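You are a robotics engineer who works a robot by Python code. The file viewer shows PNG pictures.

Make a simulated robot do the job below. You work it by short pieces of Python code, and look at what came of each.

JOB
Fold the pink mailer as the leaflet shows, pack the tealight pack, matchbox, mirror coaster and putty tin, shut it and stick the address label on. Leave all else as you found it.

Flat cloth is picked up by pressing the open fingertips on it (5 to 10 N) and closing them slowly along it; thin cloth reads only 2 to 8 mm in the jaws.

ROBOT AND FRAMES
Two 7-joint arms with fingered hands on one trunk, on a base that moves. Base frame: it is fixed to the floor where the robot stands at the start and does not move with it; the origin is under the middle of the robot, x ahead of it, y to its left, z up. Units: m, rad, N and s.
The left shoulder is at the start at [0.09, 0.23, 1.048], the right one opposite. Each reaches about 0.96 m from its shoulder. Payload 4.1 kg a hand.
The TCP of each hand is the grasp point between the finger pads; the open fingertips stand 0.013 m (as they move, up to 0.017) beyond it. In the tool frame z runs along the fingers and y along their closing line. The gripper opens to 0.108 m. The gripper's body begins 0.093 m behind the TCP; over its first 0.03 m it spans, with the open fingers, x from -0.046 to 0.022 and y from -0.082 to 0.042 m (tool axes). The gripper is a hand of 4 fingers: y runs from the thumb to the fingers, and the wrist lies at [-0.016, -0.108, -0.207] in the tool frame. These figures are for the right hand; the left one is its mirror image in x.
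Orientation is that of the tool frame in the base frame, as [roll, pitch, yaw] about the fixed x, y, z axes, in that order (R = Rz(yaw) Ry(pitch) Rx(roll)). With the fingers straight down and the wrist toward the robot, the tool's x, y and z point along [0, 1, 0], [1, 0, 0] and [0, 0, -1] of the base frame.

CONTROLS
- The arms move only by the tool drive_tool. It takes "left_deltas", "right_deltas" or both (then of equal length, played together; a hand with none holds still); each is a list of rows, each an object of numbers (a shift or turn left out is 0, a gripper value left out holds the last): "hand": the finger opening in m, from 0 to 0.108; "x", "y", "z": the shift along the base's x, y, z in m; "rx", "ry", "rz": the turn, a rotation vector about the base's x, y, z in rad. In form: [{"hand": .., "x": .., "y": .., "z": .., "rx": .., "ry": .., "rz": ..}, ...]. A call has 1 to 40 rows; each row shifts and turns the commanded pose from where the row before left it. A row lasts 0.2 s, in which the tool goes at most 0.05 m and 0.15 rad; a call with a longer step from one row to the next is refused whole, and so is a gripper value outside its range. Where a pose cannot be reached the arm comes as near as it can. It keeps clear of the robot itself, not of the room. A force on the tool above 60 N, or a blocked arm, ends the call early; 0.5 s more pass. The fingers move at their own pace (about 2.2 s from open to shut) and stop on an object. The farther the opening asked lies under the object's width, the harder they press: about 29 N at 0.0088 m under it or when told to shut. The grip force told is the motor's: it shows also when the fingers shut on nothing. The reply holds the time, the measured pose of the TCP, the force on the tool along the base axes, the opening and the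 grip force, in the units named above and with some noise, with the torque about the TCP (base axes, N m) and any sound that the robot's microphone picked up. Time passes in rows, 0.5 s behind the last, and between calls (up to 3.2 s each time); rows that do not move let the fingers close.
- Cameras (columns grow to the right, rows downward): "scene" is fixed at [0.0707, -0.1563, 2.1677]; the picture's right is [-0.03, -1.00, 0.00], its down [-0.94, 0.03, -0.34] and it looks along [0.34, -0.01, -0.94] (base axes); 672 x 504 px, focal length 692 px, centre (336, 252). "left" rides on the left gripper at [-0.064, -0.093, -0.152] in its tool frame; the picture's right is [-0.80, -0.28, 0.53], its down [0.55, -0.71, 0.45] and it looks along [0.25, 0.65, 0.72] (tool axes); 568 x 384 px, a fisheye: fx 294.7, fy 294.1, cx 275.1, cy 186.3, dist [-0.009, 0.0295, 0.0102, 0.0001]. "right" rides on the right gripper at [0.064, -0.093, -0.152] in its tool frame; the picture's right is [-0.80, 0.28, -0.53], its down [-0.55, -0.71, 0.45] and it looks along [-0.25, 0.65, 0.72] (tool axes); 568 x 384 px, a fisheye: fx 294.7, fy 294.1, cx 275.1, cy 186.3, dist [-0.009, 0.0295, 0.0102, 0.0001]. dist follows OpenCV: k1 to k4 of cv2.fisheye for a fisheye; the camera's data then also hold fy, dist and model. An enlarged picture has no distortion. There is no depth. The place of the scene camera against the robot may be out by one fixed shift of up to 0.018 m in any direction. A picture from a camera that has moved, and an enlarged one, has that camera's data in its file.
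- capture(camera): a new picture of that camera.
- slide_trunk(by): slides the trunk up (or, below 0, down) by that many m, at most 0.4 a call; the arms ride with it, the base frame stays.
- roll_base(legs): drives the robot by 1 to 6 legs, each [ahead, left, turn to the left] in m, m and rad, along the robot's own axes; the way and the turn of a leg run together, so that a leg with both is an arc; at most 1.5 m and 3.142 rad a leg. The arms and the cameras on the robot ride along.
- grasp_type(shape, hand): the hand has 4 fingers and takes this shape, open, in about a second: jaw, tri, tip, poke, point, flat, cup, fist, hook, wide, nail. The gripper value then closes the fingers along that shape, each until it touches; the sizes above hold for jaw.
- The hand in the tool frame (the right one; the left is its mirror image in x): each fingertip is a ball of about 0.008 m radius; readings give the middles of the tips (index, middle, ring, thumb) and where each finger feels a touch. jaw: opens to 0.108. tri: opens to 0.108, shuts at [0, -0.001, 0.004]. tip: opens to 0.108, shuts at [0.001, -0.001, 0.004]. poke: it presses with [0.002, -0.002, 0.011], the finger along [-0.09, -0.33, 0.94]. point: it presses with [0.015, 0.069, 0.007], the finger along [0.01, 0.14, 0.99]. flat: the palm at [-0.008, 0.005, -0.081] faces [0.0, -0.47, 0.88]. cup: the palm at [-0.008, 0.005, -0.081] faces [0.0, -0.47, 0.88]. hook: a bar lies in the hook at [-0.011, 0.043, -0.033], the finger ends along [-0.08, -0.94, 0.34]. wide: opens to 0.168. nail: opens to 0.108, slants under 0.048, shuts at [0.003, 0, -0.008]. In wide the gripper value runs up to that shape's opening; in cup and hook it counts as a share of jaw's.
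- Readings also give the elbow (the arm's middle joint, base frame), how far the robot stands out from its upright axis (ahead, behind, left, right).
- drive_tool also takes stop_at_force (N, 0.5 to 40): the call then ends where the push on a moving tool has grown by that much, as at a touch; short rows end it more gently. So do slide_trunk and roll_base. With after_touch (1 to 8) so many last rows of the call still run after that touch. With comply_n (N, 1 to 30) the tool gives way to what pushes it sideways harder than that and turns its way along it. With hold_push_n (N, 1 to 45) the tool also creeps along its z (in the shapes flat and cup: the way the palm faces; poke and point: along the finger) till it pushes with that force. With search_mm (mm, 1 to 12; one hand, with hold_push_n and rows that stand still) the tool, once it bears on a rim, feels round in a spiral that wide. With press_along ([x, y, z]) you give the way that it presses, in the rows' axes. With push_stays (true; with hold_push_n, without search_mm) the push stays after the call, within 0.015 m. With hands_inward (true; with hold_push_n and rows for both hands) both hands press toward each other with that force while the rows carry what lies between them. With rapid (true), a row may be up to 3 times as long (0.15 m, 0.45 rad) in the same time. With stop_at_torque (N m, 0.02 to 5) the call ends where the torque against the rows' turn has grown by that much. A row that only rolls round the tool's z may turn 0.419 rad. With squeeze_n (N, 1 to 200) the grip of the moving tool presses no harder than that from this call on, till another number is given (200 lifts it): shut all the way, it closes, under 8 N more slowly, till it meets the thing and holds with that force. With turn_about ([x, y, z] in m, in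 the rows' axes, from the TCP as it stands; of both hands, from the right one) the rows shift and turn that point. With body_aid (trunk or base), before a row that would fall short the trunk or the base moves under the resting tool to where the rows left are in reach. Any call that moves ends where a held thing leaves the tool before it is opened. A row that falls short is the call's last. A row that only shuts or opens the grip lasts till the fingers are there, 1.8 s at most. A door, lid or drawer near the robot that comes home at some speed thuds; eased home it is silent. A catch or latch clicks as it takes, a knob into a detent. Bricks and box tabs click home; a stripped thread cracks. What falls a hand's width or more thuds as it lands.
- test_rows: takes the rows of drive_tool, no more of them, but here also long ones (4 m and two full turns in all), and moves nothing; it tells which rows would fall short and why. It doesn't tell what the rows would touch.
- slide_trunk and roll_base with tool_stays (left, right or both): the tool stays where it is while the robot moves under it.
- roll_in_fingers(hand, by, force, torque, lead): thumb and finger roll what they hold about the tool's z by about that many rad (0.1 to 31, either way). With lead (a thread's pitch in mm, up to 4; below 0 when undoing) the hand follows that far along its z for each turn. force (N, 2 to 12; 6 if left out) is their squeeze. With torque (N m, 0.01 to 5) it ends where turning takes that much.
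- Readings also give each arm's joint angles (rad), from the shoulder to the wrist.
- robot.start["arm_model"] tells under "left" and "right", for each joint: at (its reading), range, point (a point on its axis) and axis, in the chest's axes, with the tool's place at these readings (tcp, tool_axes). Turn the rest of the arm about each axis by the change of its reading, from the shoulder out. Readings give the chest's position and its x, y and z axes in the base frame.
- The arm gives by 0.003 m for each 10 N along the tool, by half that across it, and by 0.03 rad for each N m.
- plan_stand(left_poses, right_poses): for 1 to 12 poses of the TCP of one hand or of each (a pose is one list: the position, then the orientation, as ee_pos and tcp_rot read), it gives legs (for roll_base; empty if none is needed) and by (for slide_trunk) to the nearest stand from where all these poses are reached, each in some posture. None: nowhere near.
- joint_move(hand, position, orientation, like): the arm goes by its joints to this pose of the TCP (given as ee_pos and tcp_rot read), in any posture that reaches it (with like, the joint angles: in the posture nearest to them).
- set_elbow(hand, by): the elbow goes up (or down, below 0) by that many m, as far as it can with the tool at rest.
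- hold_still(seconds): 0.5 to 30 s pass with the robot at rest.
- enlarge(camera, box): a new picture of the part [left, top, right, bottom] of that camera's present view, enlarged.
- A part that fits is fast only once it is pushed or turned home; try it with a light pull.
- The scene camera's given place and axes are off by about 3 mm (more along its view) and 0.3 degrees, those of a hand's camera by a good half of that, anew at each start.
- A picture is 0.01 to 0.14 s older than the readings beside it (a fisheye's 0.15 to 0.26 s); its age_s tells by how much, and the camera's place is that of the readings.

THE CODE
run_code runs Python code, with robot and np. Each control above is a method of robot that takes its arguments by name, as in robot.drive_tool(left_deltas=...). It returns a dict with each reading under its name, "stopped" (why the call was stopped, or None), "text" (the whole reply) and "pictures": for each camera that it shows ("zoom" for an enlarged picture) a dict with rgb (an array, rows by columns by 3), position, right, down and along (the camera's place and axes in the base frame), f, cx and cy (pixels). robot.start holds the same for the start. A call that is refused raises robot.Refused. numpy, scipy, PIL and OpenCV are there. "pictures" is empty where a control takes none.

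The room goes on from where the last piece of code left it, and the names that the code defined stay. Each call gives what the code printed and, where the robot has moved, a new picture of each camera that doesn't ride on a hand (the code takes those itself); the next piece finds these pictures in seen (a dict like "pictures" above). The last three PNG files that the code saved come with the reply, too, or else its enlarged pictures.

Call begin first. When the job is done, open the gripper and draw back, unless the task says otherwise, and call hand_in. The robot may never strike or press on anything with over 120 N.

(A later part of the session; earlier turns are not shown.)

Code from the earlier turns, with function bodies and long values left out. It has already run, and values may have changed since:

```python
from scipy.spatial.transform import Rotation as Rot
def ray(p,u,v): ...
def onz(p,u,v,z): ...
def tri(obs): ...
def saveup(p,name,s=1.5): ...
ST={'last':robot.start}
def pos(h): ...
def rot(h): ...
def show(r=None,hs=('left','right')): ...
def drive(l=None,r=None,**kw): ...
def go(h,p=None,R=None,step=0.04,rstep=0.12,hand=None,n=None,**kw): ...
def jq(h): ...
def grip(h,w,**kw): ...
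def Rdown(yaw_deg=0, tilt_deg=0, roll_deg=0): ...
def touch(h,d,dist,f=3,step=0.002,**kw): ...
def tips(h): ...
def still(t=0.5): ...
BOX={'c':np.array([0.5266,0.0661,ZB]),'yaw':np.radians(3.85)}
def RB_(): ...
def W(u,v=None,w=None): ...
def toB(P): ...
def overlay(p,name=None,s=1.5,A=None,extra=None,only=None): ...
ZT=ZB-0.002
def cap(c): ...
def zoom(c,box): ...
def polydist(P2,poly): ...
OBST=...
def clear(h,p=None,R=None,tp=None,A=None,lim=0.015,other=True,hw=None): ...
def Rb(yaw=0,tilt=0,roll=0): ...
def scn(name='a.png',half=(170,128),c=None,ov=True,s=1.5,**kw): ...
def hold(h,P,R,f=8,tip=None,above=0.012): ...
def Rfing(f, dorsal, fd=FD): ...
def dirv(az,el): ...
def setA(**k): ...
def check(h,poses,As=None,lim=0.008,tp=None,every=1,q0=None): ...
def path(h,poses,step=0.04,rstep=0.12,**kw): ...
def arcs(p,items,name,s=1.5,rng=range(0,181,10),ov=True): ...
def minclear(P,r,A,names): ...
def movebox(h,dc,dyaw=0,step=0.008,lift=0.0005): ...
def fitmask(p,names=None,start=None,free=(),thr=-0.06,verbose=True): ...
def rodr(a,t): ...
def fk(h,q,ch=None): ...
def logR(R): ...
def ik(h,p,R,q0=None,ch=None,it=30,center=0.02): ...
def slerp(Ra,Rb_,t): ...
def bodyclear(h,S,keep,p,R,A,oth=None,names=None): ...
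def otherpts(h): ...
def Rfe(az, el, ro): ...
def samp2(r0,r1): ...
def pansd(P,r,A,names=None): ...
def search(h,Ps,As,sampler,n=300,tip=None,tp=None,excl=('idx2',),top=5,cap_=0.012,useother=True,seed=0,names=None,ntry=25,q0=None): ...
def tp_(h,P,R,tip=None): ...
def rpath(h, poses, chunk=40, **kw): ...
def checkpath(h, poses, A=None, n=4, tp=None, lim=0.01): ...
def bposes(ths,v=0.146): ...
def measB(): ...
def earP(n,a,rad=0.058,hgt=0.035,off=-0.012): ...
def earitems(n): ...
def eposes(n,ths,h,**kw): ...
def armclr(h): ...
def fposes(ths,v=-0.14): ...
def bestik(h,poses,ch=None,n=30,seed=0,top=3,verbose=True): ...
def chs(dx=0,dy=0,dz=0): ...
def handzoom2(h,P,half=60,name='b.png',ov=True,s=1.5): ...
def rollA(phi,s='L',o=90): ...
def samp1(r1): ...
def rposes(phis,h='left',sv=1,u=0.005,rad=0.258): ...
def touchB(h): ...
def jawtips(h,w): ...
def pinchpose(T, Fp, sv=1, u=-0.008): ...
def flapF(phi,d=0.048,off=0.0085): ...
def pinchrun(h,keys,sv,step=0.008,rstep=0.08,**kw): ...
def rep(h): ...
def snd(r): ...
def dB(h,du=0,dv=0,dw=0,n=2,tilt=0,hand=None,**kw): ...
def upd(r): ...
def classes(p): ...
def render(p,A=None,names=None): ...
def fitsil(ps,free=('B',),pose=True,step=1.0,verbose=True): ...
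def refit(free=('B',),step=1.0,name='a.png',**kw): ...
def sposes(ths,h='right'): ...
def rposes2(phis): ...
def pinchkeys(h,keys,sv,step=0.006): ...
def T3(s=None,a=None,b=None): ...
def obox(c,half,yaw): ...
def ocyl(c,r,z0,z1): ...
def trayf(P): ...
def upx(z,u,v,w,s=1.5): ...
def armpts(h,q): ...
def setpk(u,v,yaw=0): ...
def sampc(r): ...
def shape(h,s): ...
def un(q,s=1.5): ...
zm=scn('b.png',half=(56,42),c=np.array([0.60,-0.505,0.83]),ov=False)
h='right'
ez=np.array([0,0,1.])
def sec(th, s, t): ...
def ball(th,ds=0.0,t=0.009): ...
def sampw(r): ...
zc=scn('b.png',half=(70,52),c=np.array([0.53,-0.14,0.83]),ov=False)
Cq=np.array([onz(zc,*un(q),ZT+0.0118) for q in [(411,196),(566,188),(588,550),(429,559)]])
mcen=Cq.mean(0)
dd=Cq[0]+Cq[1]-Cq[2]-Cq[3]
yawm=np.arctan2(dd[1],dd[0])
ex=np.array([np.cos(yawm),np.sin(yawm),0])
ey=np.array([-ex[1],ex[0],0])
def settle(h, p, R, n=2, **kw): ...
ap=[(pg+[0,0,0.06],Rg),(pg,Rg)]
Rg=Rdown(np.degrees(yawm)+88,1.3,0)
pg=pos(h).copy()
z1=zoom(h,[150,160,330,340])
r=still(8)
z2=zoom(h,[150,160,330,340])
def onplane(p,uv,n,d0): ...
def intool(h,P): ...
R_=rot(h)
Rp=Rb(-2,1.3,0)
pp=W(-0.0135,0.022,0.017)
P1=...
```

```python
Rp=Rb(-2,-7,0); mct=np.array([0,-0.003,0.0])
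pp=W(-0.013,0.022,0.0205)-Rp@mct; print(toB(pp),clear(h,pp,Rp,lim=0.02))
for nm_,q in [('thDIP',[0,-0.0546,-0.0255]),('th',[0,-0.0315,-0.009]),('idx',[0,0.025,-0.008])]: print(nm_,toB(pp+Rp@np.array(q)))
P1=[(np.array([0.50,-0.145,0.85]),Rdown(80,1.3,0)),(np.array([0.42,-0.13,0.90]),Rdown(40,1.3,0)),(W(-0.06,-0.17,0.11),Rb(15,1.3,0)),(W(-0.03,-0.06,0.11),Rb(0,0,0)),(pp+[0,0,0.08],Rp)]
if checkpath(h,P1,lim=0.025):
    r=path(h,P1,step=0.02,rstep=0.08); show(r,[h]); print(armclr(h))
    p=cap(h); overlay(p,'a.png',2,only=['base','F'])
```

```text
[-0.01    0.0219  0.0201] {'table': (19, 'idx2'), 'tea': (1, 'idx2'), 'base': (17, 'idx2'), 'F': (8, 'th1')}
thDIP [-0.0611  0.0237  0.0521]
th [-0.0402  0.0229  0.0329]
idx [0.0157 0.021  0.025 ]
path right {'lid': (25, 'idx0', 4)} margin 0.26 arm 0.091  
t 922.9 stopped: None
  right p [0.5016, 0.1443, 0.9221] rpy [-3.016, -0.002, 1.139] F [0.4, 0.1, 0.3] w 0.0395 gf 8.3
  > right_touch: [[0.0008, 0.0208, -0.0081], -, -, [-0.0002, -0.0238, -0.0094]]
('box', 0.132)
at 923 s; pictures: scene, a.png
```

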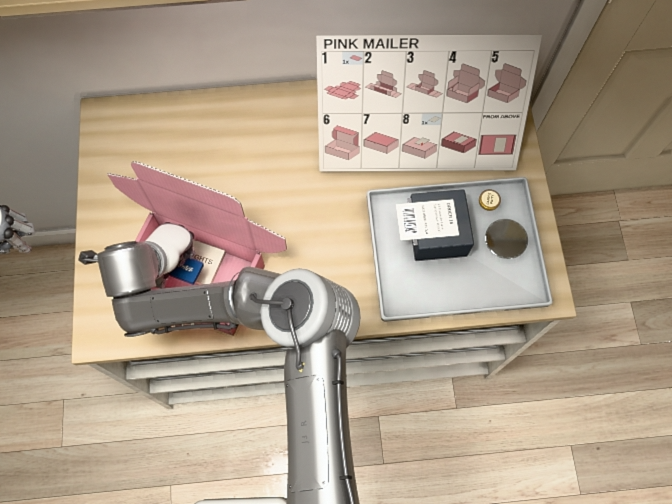

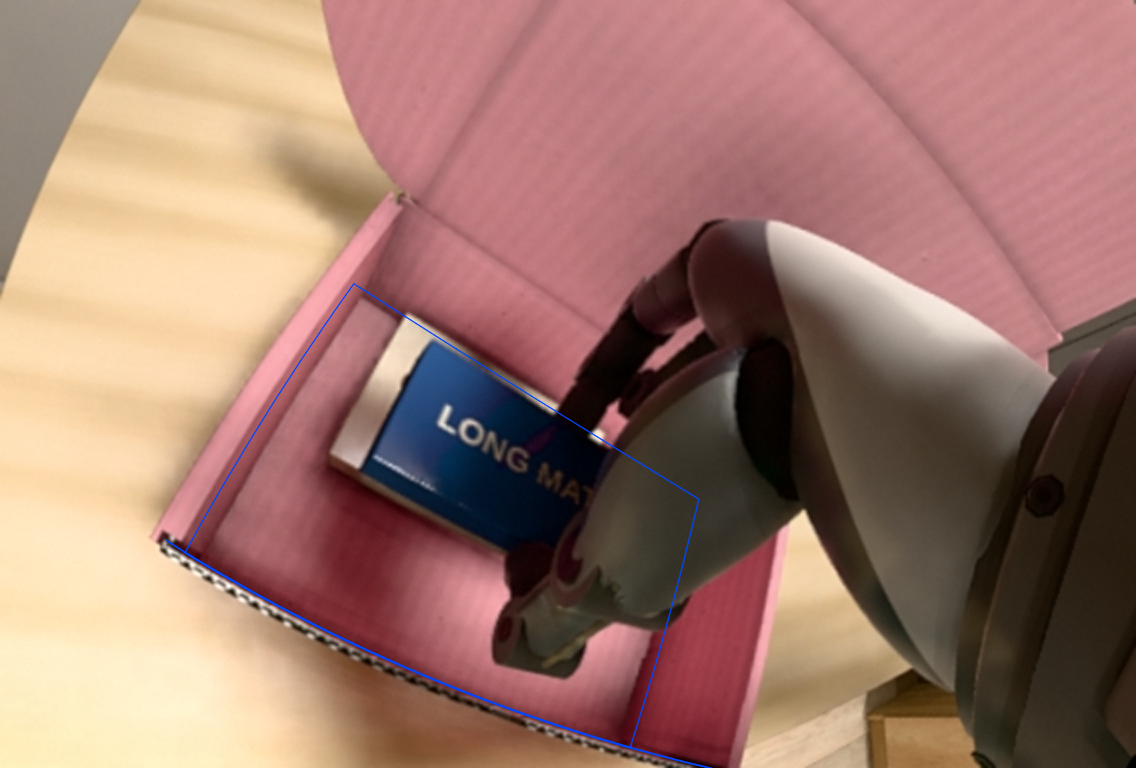

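```python
r=go(h,pp+[0,0,0.008],Rp,step=0.008,stop_at_force=3); r=still(0.5); show(r,[h]); print(toB(pos(h)))
e=pp+[0,0,0.006]-pos(h); r=drive(r=[dict(x=e[0],y=e[1],z=e[2])])
r=touch(h,[0,0,-1],0.008,f=1.5,step=0.001); r=still(0.5); show(r,[h]); print(toB(pos(h)),r['right_mean force'])
r=grip(h,0.049); r=still(0.6); show(r,[h])
p=cap(h); overlay(p,'a.png',2,only=['base','F'])
```

```text
t 926.8 stopped: None
  right p [0.5004, 0.1418, 0.8539] rpy [-3.022, -0.004, 1.14] F [-0.6, -0.1, 0.6] w 0.0395 gf 7.7
  > right_touch: [[0.0006, 0.019, -0.0087], -, -, [-0.0015, -0.0239, -0.0085]]
[-0.0099  0.0201  0.0313]
t 929.7 stopped: None
  right p [0.5011, 0.145, 0.8444] rpy [-3.024, -0.004, 1.14] F [1.0, -0.6, 0.1] w 0.0392 gf 7.6
  > right_touch: [[0.0009, 0.0207, -0.0082], -, -, [-0.0009, -0.025, -0.0086]]
[-0.0105  0.0233  0.0218] [-0.25, 0.12, 0.1]
t 931.8 stopped: None
  right p [0.502, 0.1449, 0.8449] rpy [-3.024, -0.004, 1.14] F [-0.1, -0.2, 2.1] w 0.0494 gf 0.0
  > right_touch: [[0.0037, 0.0294, 0.0017], -, -, -]
at 932 s; pictures: scene, a.png
```

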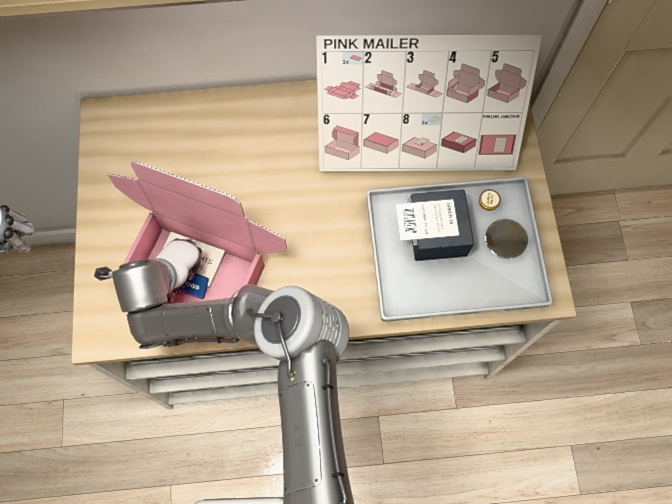

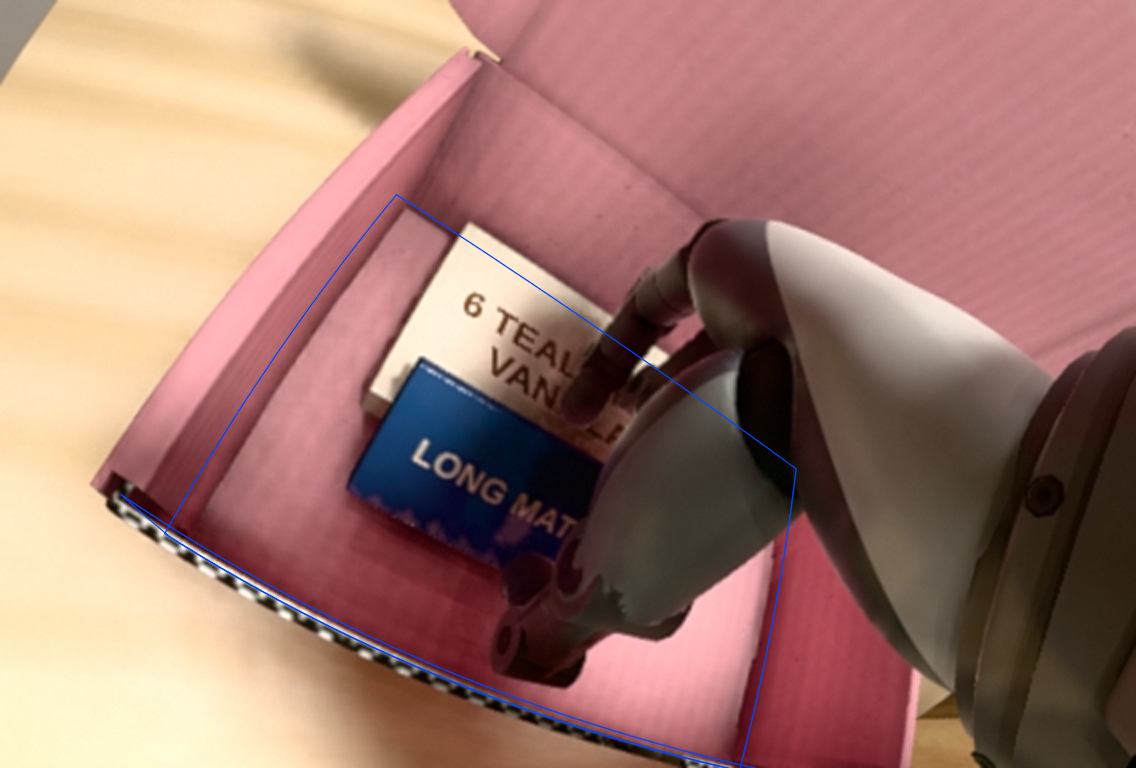

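```python
r=drive(r=[{'z':0.005}]*4+[{'z':0.02}]*4); 
r=go(h,W(-0.035,0.01,0.125),Rb(0,0,0)); r=still(0.5); za=handzoom2(h,W(-0.02,0.03,0.02),70,'a.png',ov=False)
r=go(h,W(-0.06,-0.2,0.15),Rb(30,0,0)); shape(h,'poke'); zc=scn('b.png',half=(70,52),c=W(0,0.0,0.02),ov=False)
```

```text
at 940 s; pictures: scene, a.png, b.png
```

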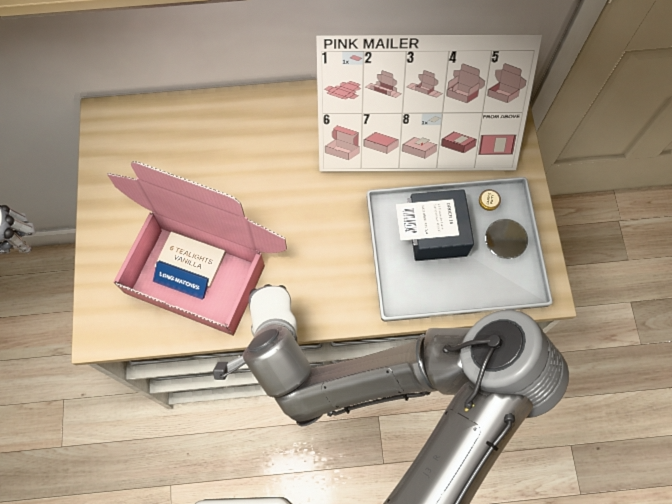

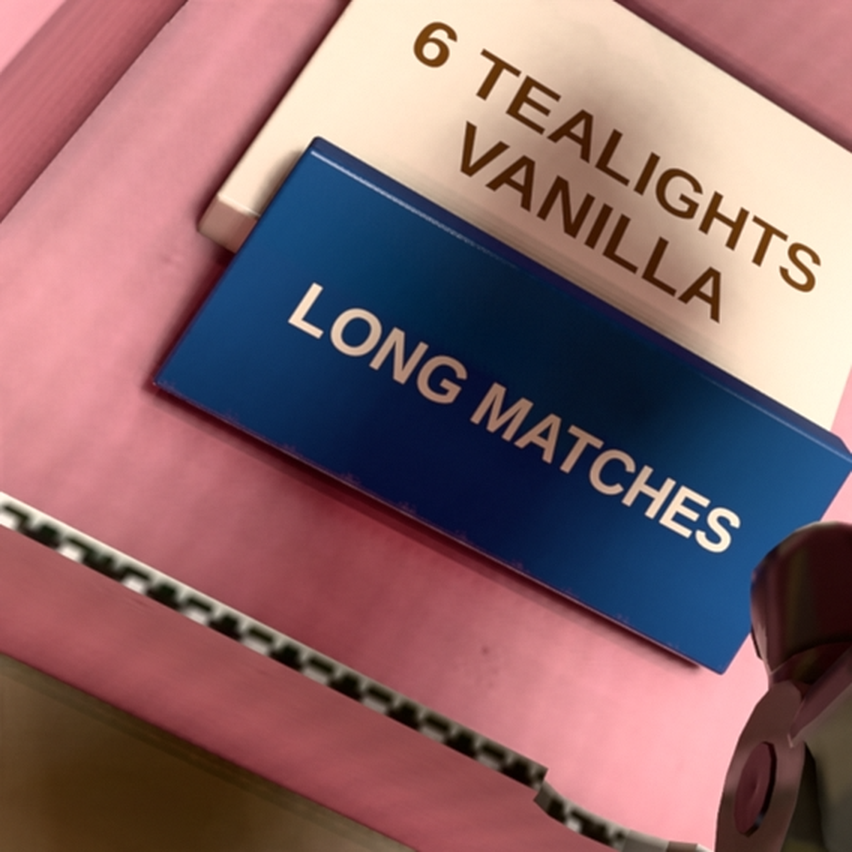

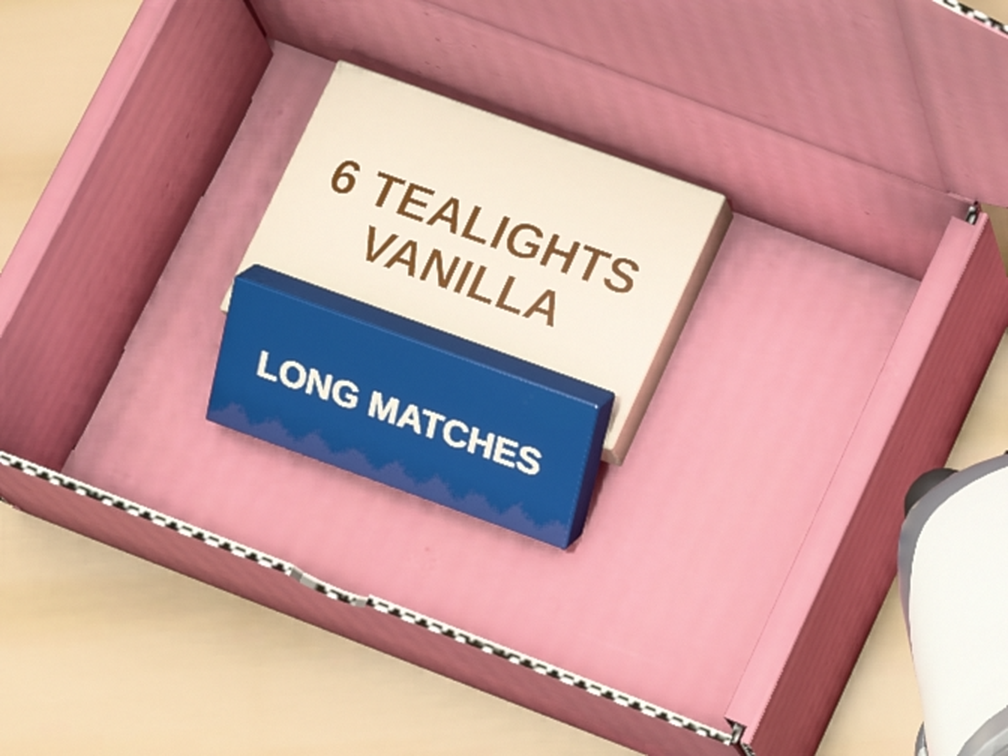

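```python
MC={}
for k,a,b in [('BL',(235,278),(310,151)),('FL',(207,419),(157,381)),('FR',(566,548),(722,673)),('pFL',(222,294),(217,196))]:
    MC[k],e=tri([(zc,*un(a)),(za,*un(b))]); print(k,toB(MC[k]),np.round(e,4))
for q in [(338,61),(724,195),(611,450)]: print(toB(upx(zc,*q,0.016)))
print(toB(upx(zc,598,406,toB(MC['BL'])[2])))
tq=np.array(ST['last']['right_fingertips'][0]); print(tq)
```

```text
BL [-0.0053  0.0754  0.0389] [0.001 0.001]
FL [-0.0397  0.0744  0.0133] [0.0008 0.0008]
FR [-0.0373 -0.0338  0.0119] [0.0009 0.0009]
pFL [-0.0072  0.0847  0.0151] [0.0028 0.0028]
[0.07   0.0865 0.016 ]
[ 0.0727 -0.0326  0.016 ]
[-0.0071 -0.0344  0.016 ]
[-0.002  -0.0325  0.0389]
[ 0.0031 -0.0024  0.001 ]
at 940 s; pictures: none, as the robot has not moved
```

```python
def ball2(th,ds=0.0,t=0.009):
    th=np.radians(th); s=0.044+0.0075+ds; u0=-0.0085-0.016/np.tan(th)
    return W(u0+s*np.cos(th)-t*np.sin(th),0.021,s*np.sin(th)+t*np.cos(th))
Ps=[ball2(36,0.008)+ez*0.02,ball2(36,0.006)]+[ball2(t) for t in (35,31,28,25,23,21.3)]+[ball2(21.3)+RB_()@[-0.0045,0,0]]
print(toB(np.array(Ps)))
Rq=Rb(10,0,0); tq=np.array([0.003,-0.0015,0.002])
ap=[tp_(h,W(-0.03,-0.08,0.13),Rq,tq),tp_(h,W(0.0,0.021,0.11),Rq,tq),tp_(h,Ps[0],Rq,tq),tp_(h,Ps[1],Rq,tq)]
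if checkpath(h,ap+[tp_(h,Ps[-1],Rq,tq)],lim=0.02):
    r=path(h,ap[:3],step=0.03); r=settle(h,*ap[3],step=0.008); r=still(0.5); print(toB(tips(h)[0])-toB(Ps[1]))
    tq=intool(h,tips(h)[0])
    r=path(h,[tp_(h,P,Rq,tq) for P in Ps[2:]],step=0.002,stop_at_force=4); show(r,[h]); print(toB(tips(h)[0]))
    r=drive(r=[{'z':0.01}]*2+[{'z':0.03}]*2); r=go(h,W(-0.06,-0.2,0.15),Rb(30,0,0)); zc=scn('b.png',half=(70,52),c=W(0,0.0,0.02),ov=False)
```

```text
[[ 0.0123  0.021   0.0623]
 [ 0.0107  0.021   0.0411]
 [ 0.0057  0.021   0.0369]
 [ 0.0044  0.021   0.0342]
 [ 0.0027  0.021   0.0321]
 [ 0.0001  0.021   0.0299]
 [-0.0023  0.021   0.0284]
 [-0.0048  0.021   0.0271]
 [-0.0093  0.021   0.0271]]
path right {'lid': (17, 'palm', 2), 'tea': (4, 'idx2', 4), 'F': (4, 'th0', 4)} margin 0.22 arm 0.101  
[ 0.0029 -0.0003 -0.0011]
t 949.9 stopped: None
  right p [0.4991, 0.1392, 0.8526] rpy [-3.141, -0.003, 1.348] F [1.0, 0.2, -0.3] w 0.0 gf 0.1
[-0.0096  0.0195  0.027 ]
at 953 s; pictures: scene, b.png
```

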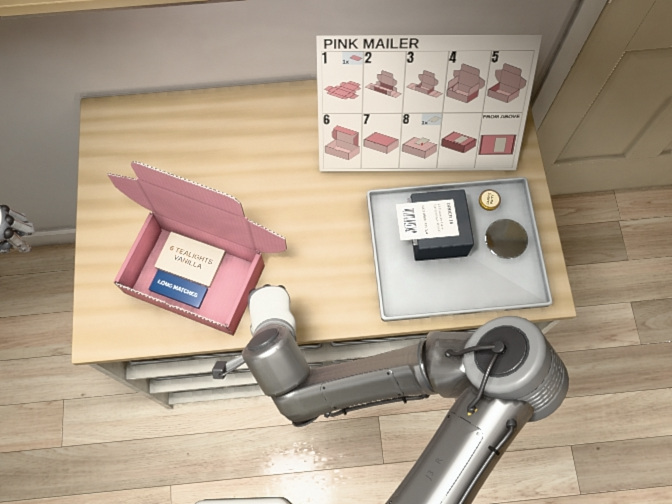

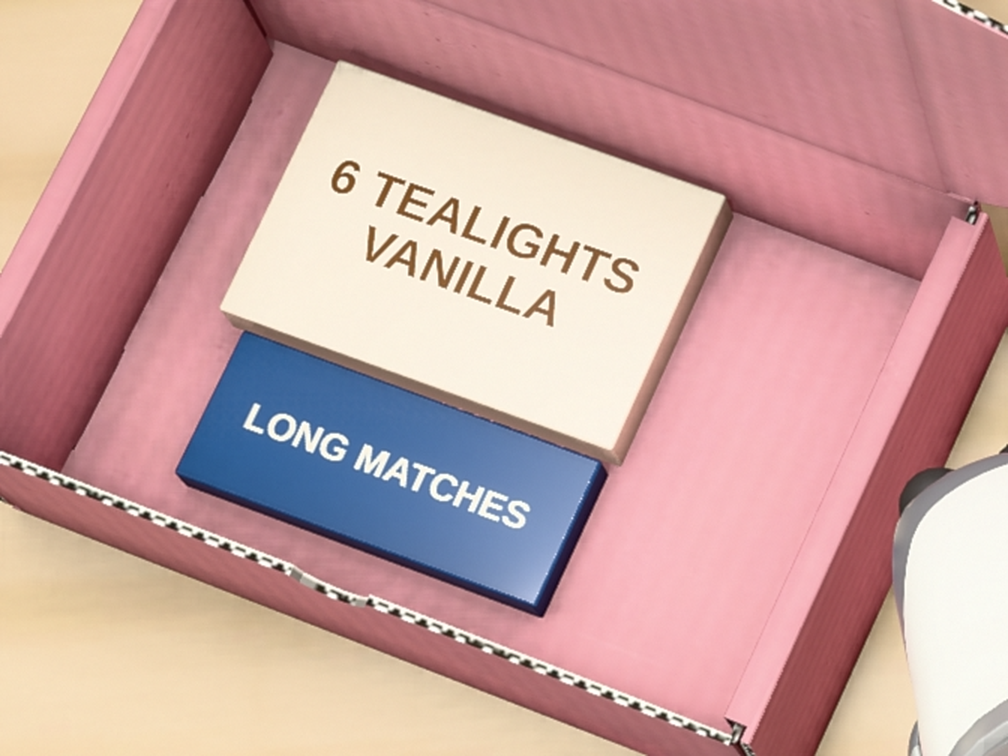

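```python
for q in [(176,470),(538,603),(600,462),(245,332)]: print(toB(upx(zc,*q,0.0118)))
OBST['mat']=obox(W(-0.034,0.021,0.0059),[0.022,0.0545,0.0059],BOX['yaw'])
r=ST['last']; print(r['robot x, y, heading'],r['stands out'],r['chest position'],r['trunk travel left (down, up)'])
for h_ in ('left','right'): print(h_,pos(h_),Rot.from_matrix(rot(h_)).as_euler('xyz'),jq(h_),r[h_+'_elbow'])
# coaster outline
pts=np.array([onz(zm,*un(q),0.830) for q in [(557,322),(680,367),(760,505),(700,645),(590,679),(470,650),(377,490),(430,370)]])
A_=np.c_[2*pts[:,:2],np.ones(len(pts))]; s_=np.linalg.lstsq(A_,(pts[:,:2]**2).sum(1),rcond=None)[0]; print(s_[:2],np.sqrt(s_[2]+s_[0]**2+s_[1]**2))
zt=scn('a.png',half=(105,79),c=np.array([0.55,-0.42,0.83]),ov=False)
```

```text
[-0.0551  0.0768  0.0118]
[-0.0534 -0.0329  0.0118]
[-0.0105 -0.0318  0.0118]
[-0.0119  0.0768  0.0118]
[-0.1823, 0.103, 0.004] [0.748, 0.289, 0.589, 0.555] [-0.1741, 0.1, 1.2698] [-0.775, 0.165]
left [0.5172 0.3925 0.9904] [2.86  0.003 0.233] [ 1.286  1.121 -1.798  1.147 -0.105  0.939  1.297] [0.1801, 0.6093, 1.2761]
right [ 0.3683 -0.0421  0.9724] [-3.14   0.001  1.695] [ 1.494  1.059 -1.944  2.351  0.459 -1.119  1.908] [0.2067, -0.3764, 1.3269]
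[ 0.5696 -0.515 ] 0.04370425297089448
at 953 s; pictures: a.png
```

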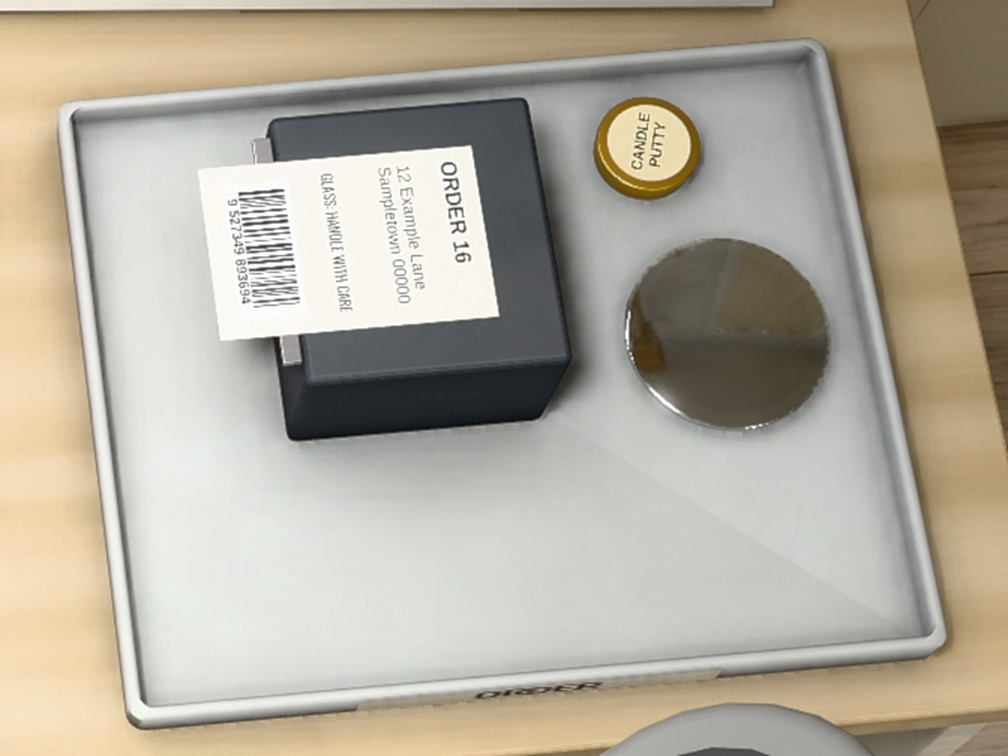

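```python
TR={k:onz(zt,*un(q),0.838) for k,q in dict(FL=(142,705),FR=(933,635),BL=(73,112),BR=(811,50),FLo=(126,718),FRo=(947,648)).items()}; print(TR)
ok=checkpath('left',[(np.array([0.40,0.45,1.03]),rot('left')),(np.array([0.27,0.42,1.05]),Rdown(-30,0,0))],lim=0.03)
if ok:
    r=path('left',[(np.array([0.40,0.45,1.03]),rot('left')),(np.array([0.27,0.42,1.05]),Rdown(-30,0,0))]); show(r,['left'])
    r=go('right',[0.33,-0.1,1.02],Rdown(10,0,0)); print(r['stands out'])
    r=upd(robot.roll_base(legs=[[0,-0.40,0]])); show(r); print(r['robot x, y, heading'])
```

```text
{'FL': array([ 0.4105, -0.2558,  0.838 ]), 'FR': array([ 0.4313, -0.5839,  0.838 ]), 'BL': array([ 0.6778, -0.2392,  0.838 ]), 'BR': array([ 0.6988, -0.5654,  0.838 ]), 'FLo': array([ 0.4052, -0.249 ,  0.838 ]), 'FRo': array([ 0.4256, -0.589 ,  0.838 ])}
path left {} margin 0.03 arm 0.336 IK fails at [1]
at 953 s; pictures: none, as the robot has not moved
```

```python
for P,R in [([0.30,0.50,1.0],Rdown(-30,20,0)),([0.30,0.45,0.98],Rdown(-50,20,0)),([0.31,0.55,1.0],Rdown(-20,25,0)),([0.32,0.45,0.95],Rdown(-40,10,0))]:
    checkpath('left',[(np.array([0.42,0.47,1.0]),rot('left')),(np.array(P),R)],lim=0.03)
```

```text
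path left {} margin 0.29 arm 0.334  
path left {} margin 0.39 arm 0.334  
path left {} margin 0.30 arm 0.334  
path left {} margin 0.47 arm 0.334
at 953 s; pictures: none, as the robot has not moved
```

```python
r=path('left',[(np.array([0.42,0.47,1.0]),rot('left')),(np.array([0.30,0.45,0.98]),Rdown(-50,20,0))])
r=go('right',[0.33,-0.1,1.0],Rdown(20,15,0)); show(r); print(r['stands out'])
r=upd(robot.roll_base(legs=[[0,-0.40,0]])); show(r); print(r['robot x, y, heading'])
```

```text
t 956.9 stopped: None
  left p [0.299, 0.4471, 0.9822] rpy [2.795, 0.002, 0.696] F [-0.7, -0.1, 0.7] w 0.0 gf 0.1
  right p [0.333, -0.0997, 0.9978] rpy [2.883, -0.001, 1.923] F [0.7, 0.4, -0.2] w 0.0 gf 0.1
[0.555, 0.289, 0.691, 0.643]
t 959.5 stopped: None
  left p [0.2999, 0.0477, 0.9808] rpy [2.794, 0.002, 0.702] F [0.8, 0.0, -0.9] w 0.0 gf 0.0
  right p [0.3347, -0.4993, 0.9987] rpy [2.884, -0.001, 1.926] F [0.0, 0.1, 0.4] w 0.0 gf 0.1
[-0.1779, -0.3042, 0.005]
at 960 s; pictures: scene
```

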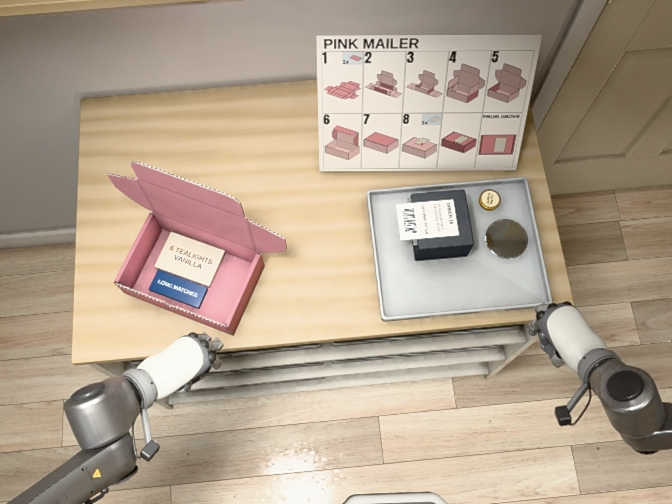

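```python
h='right'; Rq=Rdown(10,0,0); res={}
def meanpos(h,n=4):
    P=[];F=[]
    for k in range(n): r=still(0.5); P.append(pos(h)); F.append(r[h+'_mean force'])
    return np.mean(P,0),np.mean(F,0)
for k,P in [('floor',[0.505,-0.515,0.826]),('top',[0.55,-0.515,0.830])]:
    P=np.array(P); r=go(h,P+[0,0,0.04],Rq); r=go(h,P+[0,0,0.018],Rq,step=0.008)
    r=touch(h,[0,0,-1],0.012,f=2.0,step=0.001); r=drive(r=[{'z':0}]*5,hold_push_n=2,press_along=[0,0,-1],push_stays=True)
    res[k]=meanpos(h); print(k,res[k],ST['last'].get('right_touch'),ST['last']['right_fingertips'][0])
    if k=='floor': zf=handzoom2(h,np.array([0.545,-0.5,0.83]),60,'a.png',ov=False)
    r=drive(r=[{'z':0.01}]*2)
print(res['top'][0][2]-res['floor'][0][2])
```

```text
floor (array([ 0.5067, -0.515 ,  0.8377]), array([-0.4575, -0.035 ,  2.2275])) [[0.0048, 0.006, 0.0114], None, None, None] [0.0022, 0.0018, 0.0035]
top (array([ 0.5492, -0.5144,  0.8448]), array([-0.7125,  0.0575,  2.595 ])) [[0.0046, 0.0052, 0.0118], None, None, None] [0.0021, 0.0011, 0.0044]
0.007099999999999995
at 976 s; pictures: scene, a.png
```

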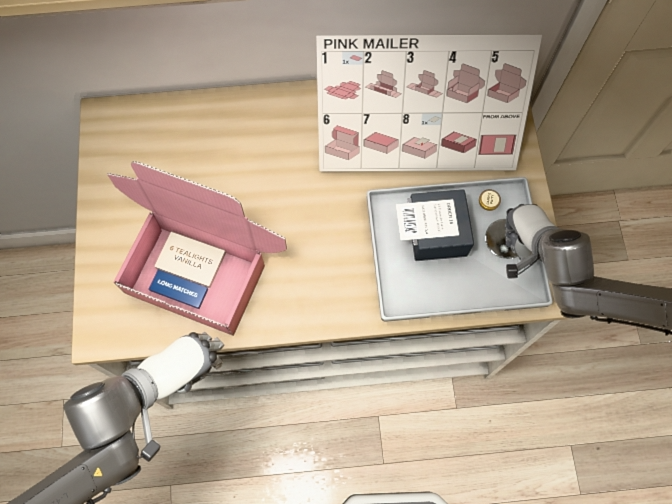

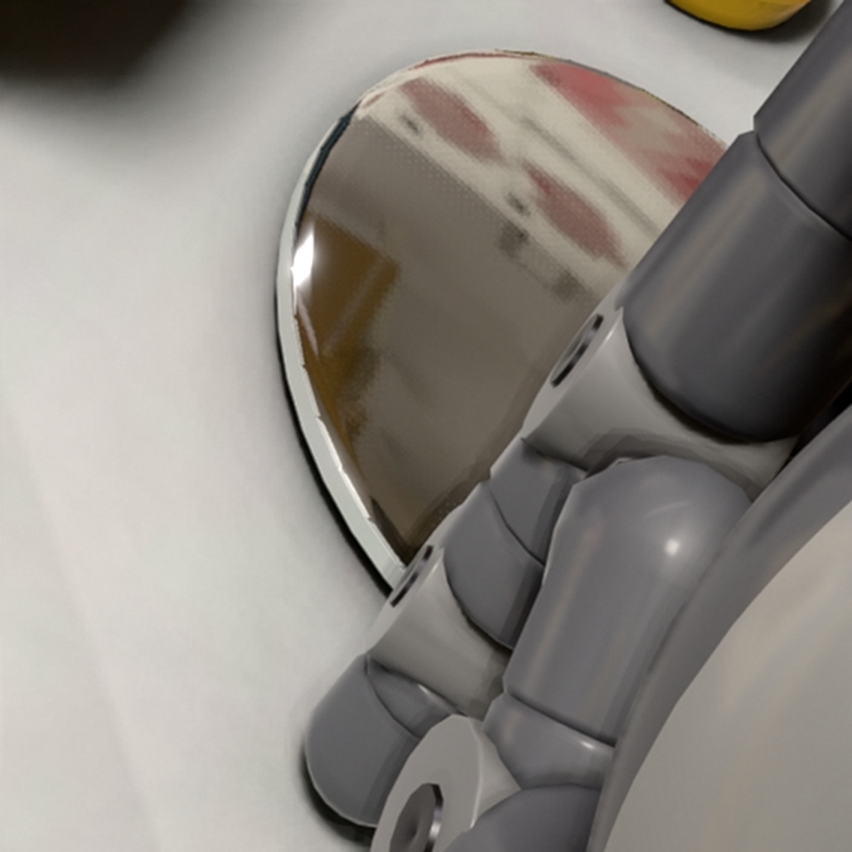

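```python
r=go(h,[0.56,-0.515,0.90],Rdown(-8,0,0)); shape(h,'tri'); grip(h,0.088,squeeze_n=200); r=still(0.6); T88=np.array(r['right_fingertips']); print(r['right_grip_width'],T88)
z=zoom(h,[190,130,400,380]); saveup(z,'a.png',1.3)
grip(h,0.099); r=still(0.6); print(r['right_grip_width'],np.array(r['right_fingertips']))
pts=np.array([onz(zm,*un(q),0.8325) for q in [(557,322),(680,367),(760,505),(700,641),(590,675),(470,646),(379,490),(430,370)]])
A_=np.c_[2*pts[:,:2],np.ones(len(pts))]; s_=np.linalg.lstsq(A_,(pts[:,:2]**2).sum(1),rcond=None)[0]; print(s_[:2],np.sqrt(s_[2]+s_[0]**2+s_[1]**2)); DC=np.r_[s_[:2],0.826]
def ring(c,r=0.0437,n=16): return np.array([c+r*np.array([np.cos(a),np.sin(a),0]) for a in np.arange(n)*2*np.pi/n])
overlay(cap(h),'b.png',2,extra=np.r_[ring(DC+[0,0,0.0065]),tips(h)],only=['base'])
```

```text
0.0896 [[ 0.009   0.0504  0.0044]
 [-0.0089  0.0516  0.0036]
 [-0.0269 -0.0074 -0.0589]
 [-0.0063 -0.0524  0.0024]]
0.0999 [[ 0.0084  0.0567  0.0039]
 [-0.0091  0.0571  0.0043]
 [-0.0269 -0.0074 -0.0589]
 [-0.0078 -0.0567  0.0025]]
[ 0.5692 -0.5145] 0.04325863405350549
at 982 s; pictures: scene, a.png, b.png
```

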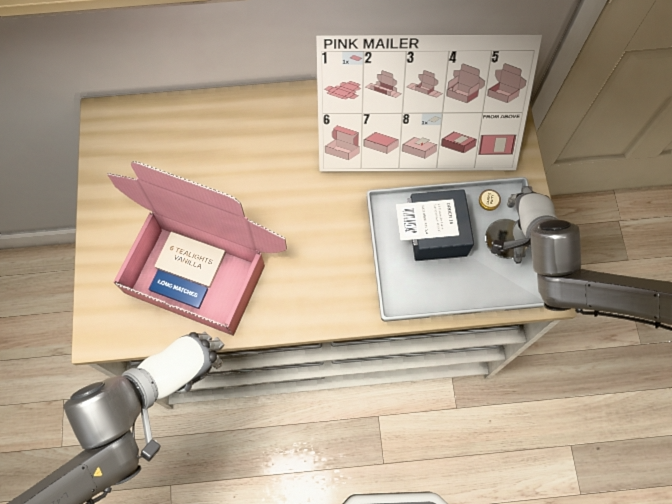

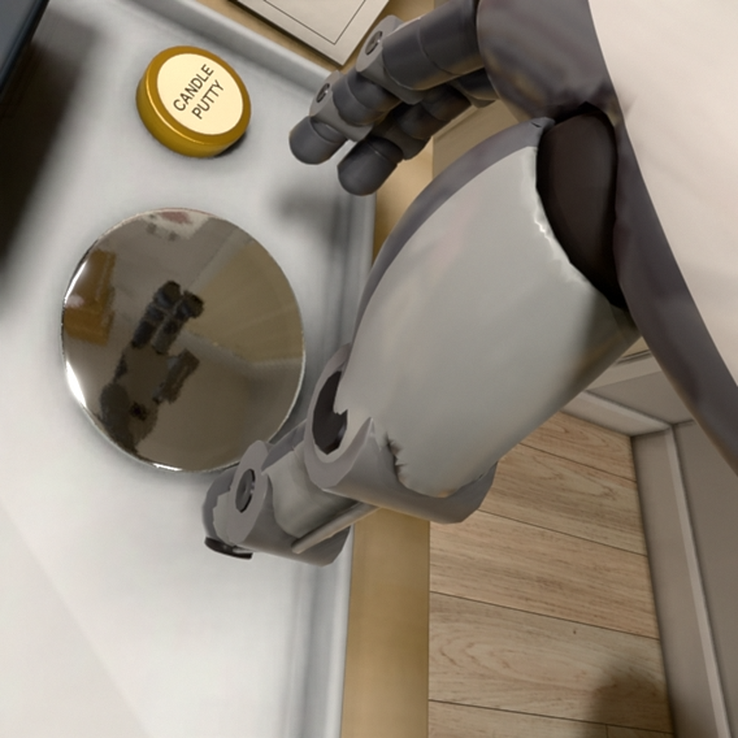

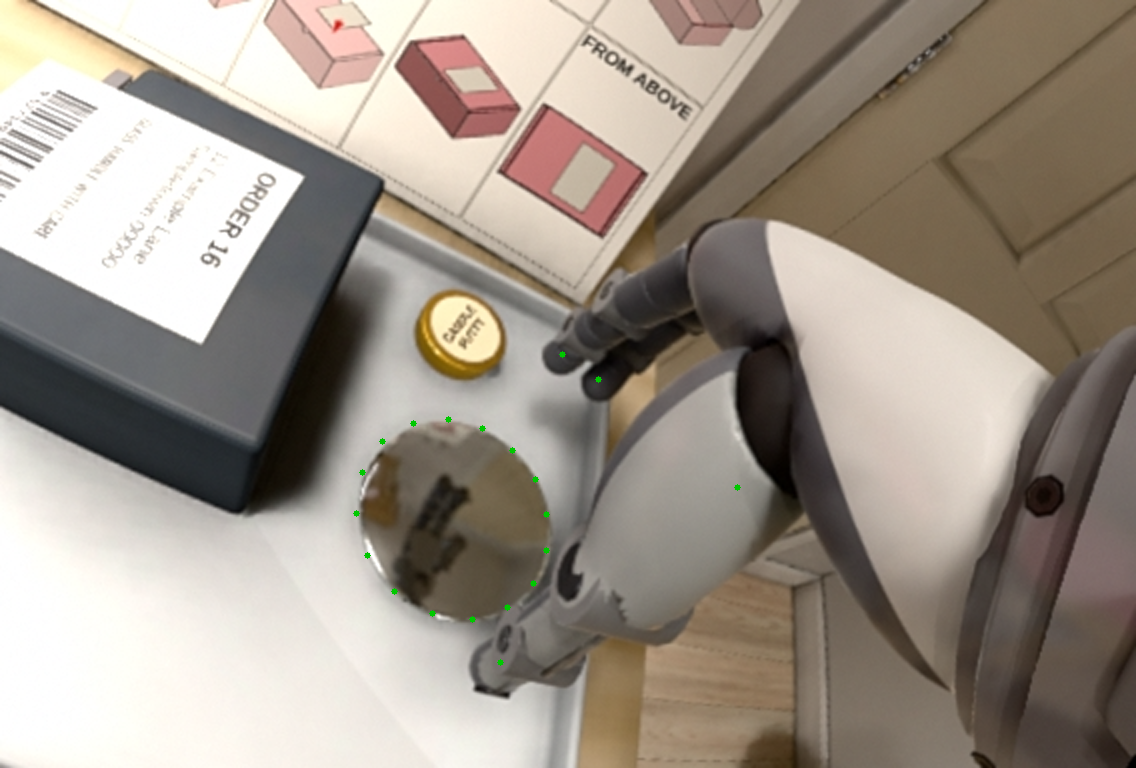

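```python
DC=DC+[0,-0.0012,0]
Rg=Rdown(-10,0.5,0); pg=DC+Rg@[0.003,0,0]; pg[2]=0.826+0.018
mir=OBST.pop('mir'); print(clear(h,pg-[0,0,0.005],Rg,lim=0.02))
r=go(h,pg+[0,0,0.02],Rg,step=0.015); r=settle(h,pg,Rg,step=0.006)
r=touch(h,[0,0,-1],0.010,f=2,step=0.001); r=drive(r=[{'z':0}]*4,hold_push_n=3,press_along=[0,0,-1]); show(r,[h]); print(tips(h))
r=drive(r=[{'hand':0.07}]+[{'x':0}]*5,squeeze_n=5,hold_push_n=3,press_along=[0,0,-1]); show(r,[h]); print(np.array(r['right_fingertips']))
for k in range(3): r=still(0.5); print(r['right_grip_width'],pos(h)[2],r['right_mean force'],r.get('right_touch'))
z=zoom(h,[190,130,400,380]); saveup(z,'a.png',1.3)
```

```text
{'tray': (1, 'mid2'), 'table': (7, 'mid2'), 'tin': (9, 'idx2')}
t 989.3 stopped: None
  right p [0.5702, -0.5128, 0.8377] rpy [3.131, 0.008, 1.393] F [-0.4, 0.0, 4.1] w 0.1004 gf 0.1
  > right_touch: [-, [-0.0095, 0.0593, 0.0128], -, -]
[[ 0.6275 -0.5146  0.8343]
 [ 0.6256 -0.5319  0.834 ]
 [ 0.5576 -0.5374  0.8967]
 [ 0.513  -0.5105  0.8347]]
t 990.9 stopped: None
  right p [0.5707, -0.5125, 0.8381] rpy [3.132, 0.008, 1.394] F [1.0, -0.7, 3.4] w 0.0797 gf 5.0
  > right_touch: [[0.008, 0.0419, 0.0076], [-0.0096, 0.0451, 0.0084], -, [-0.0055, -0.0436, 0.0054]]
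[[ 0.0098  0.0472  0.0041]
 [-0.0102  0.0489  0.0047]
 [-0.0266 -0.0065 -0.0659]
 [-0.0065 -0.0488  0.0025]]
0.0795 0.8381 [0.19, -0.1, 2.74] [[0.0085, 0.042, 0.0064], [-0.0103, 0.0444, 0.0077], None, [-0.0058, -0.0428, 0.0063]]
0.0797 0.8381 [0.52, -0.4, 2.69] [[0.0088, 0.0418, 0.0067], [-0.0094, 0.0443, 0.009], None, [-0.006, -0.0426, 0.0055]]
0.0811 0.8381 [1.0, 0.0, 2.95] [[0.0083, 0.0422, 0.0069], [-0.0099, 0.0442, 0.0081], None, [-0.0062, -0.0427, 0.0066]]
at 992 s; pictures: scene, a.png
```

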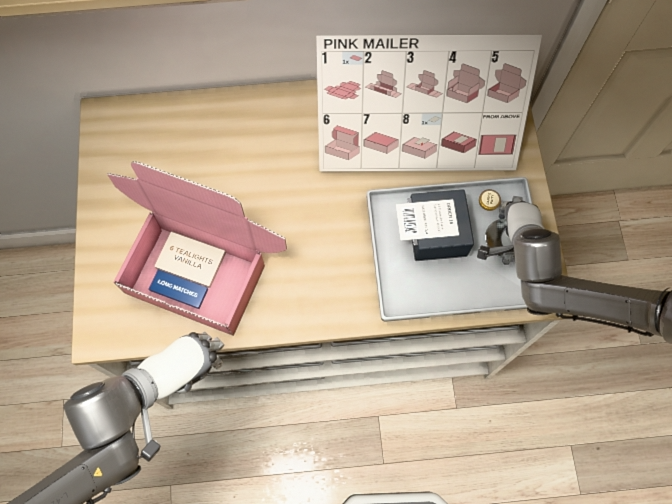

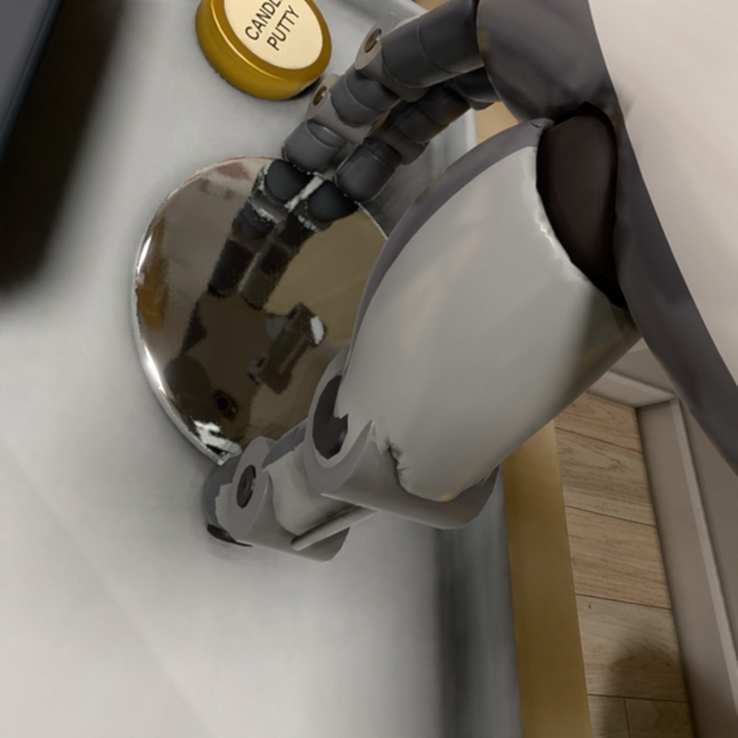

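```python
r=drive(r=[{'z':0.0017}]*3); show(r,[h])
for k in range(6):
    r=still(1.0); print(r['time_s'],r['stopped'],r['right_grip_width'],r['right_finger_force'],pos(h)[2],r['right_mean force'],r.get('right_touch'))
    if r['right_finger_force']<2: break
z=zoom(h,[190,130,400,380]); saveup(z,'a.png',1.3)
```

```text
t 993.5 stopped: None
  right p [0.5714, -0.5129, 0.8434] rpy [3.134, 0.008, 1.394] F [1.0, 0.1, 2.9] w 0.0682 gf 3.7
  > right_touch: [[0.0089, 0.0392, 0.0107], [-0.0059, 0.0425, 0.012], -, [-0.0055, -0.0414, 0.0107]]
994.5 None 0.0687 0.5 0.8436 [0.69, -0.01, 2.87] [[0.0079, 0.0391, 0.0115], [-0.0066, 0.0426, 0.0116], None, [-0.0038, -0.0426, 0.0094]]
at 994 s; pictures: scene, a.png
```

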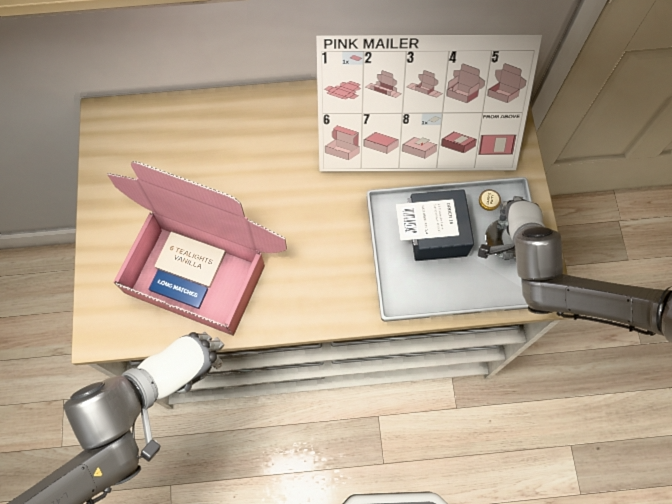

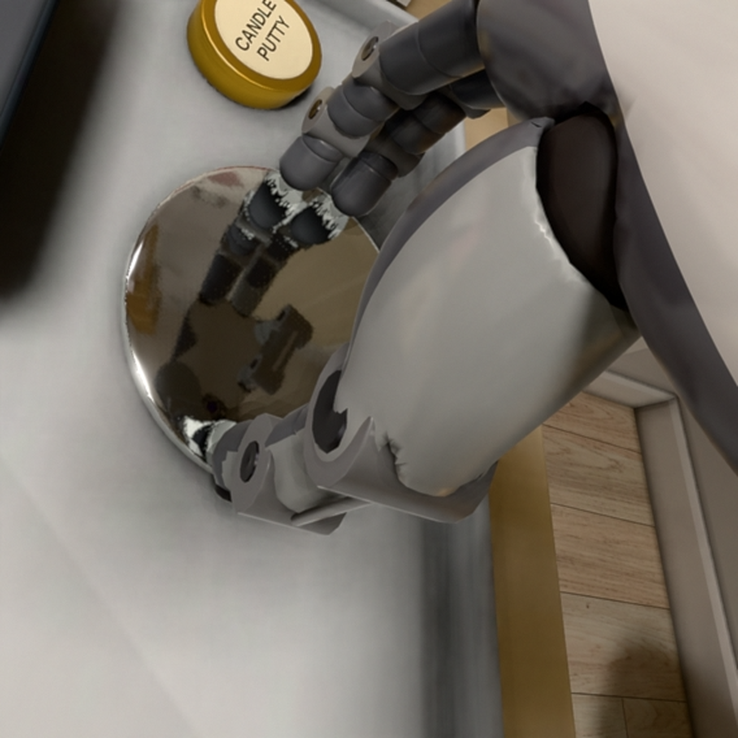

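```python
r=drive(r=[{'z':0.005}]*2); grip(h,0.086,squeeze_n=200); r=still(0.8); T=np.array(r['right_fingertips']); print(r['right_grip_width'],T)
z=zoom(h,[190,130,400,380]); saveup(z,'a.png',1.5)
z3=zoom(h,[250,140,340,215]); saveup(z3,'b.png',1.3)
z4=zoom(h,[215,270,315,360]); saveup(z4,'c.png',1.3)
```

```text
0.0851 [[ 0.0085  0.0501  0.0039]
 [-0.0097  0.0506  0.0036]
 [-0.0269 -0.0083 -0.0602]
 [-0.0065 -0.0509  0.0029]]
at 997 s; pictures: scene, a.png, b.png, c.png
```

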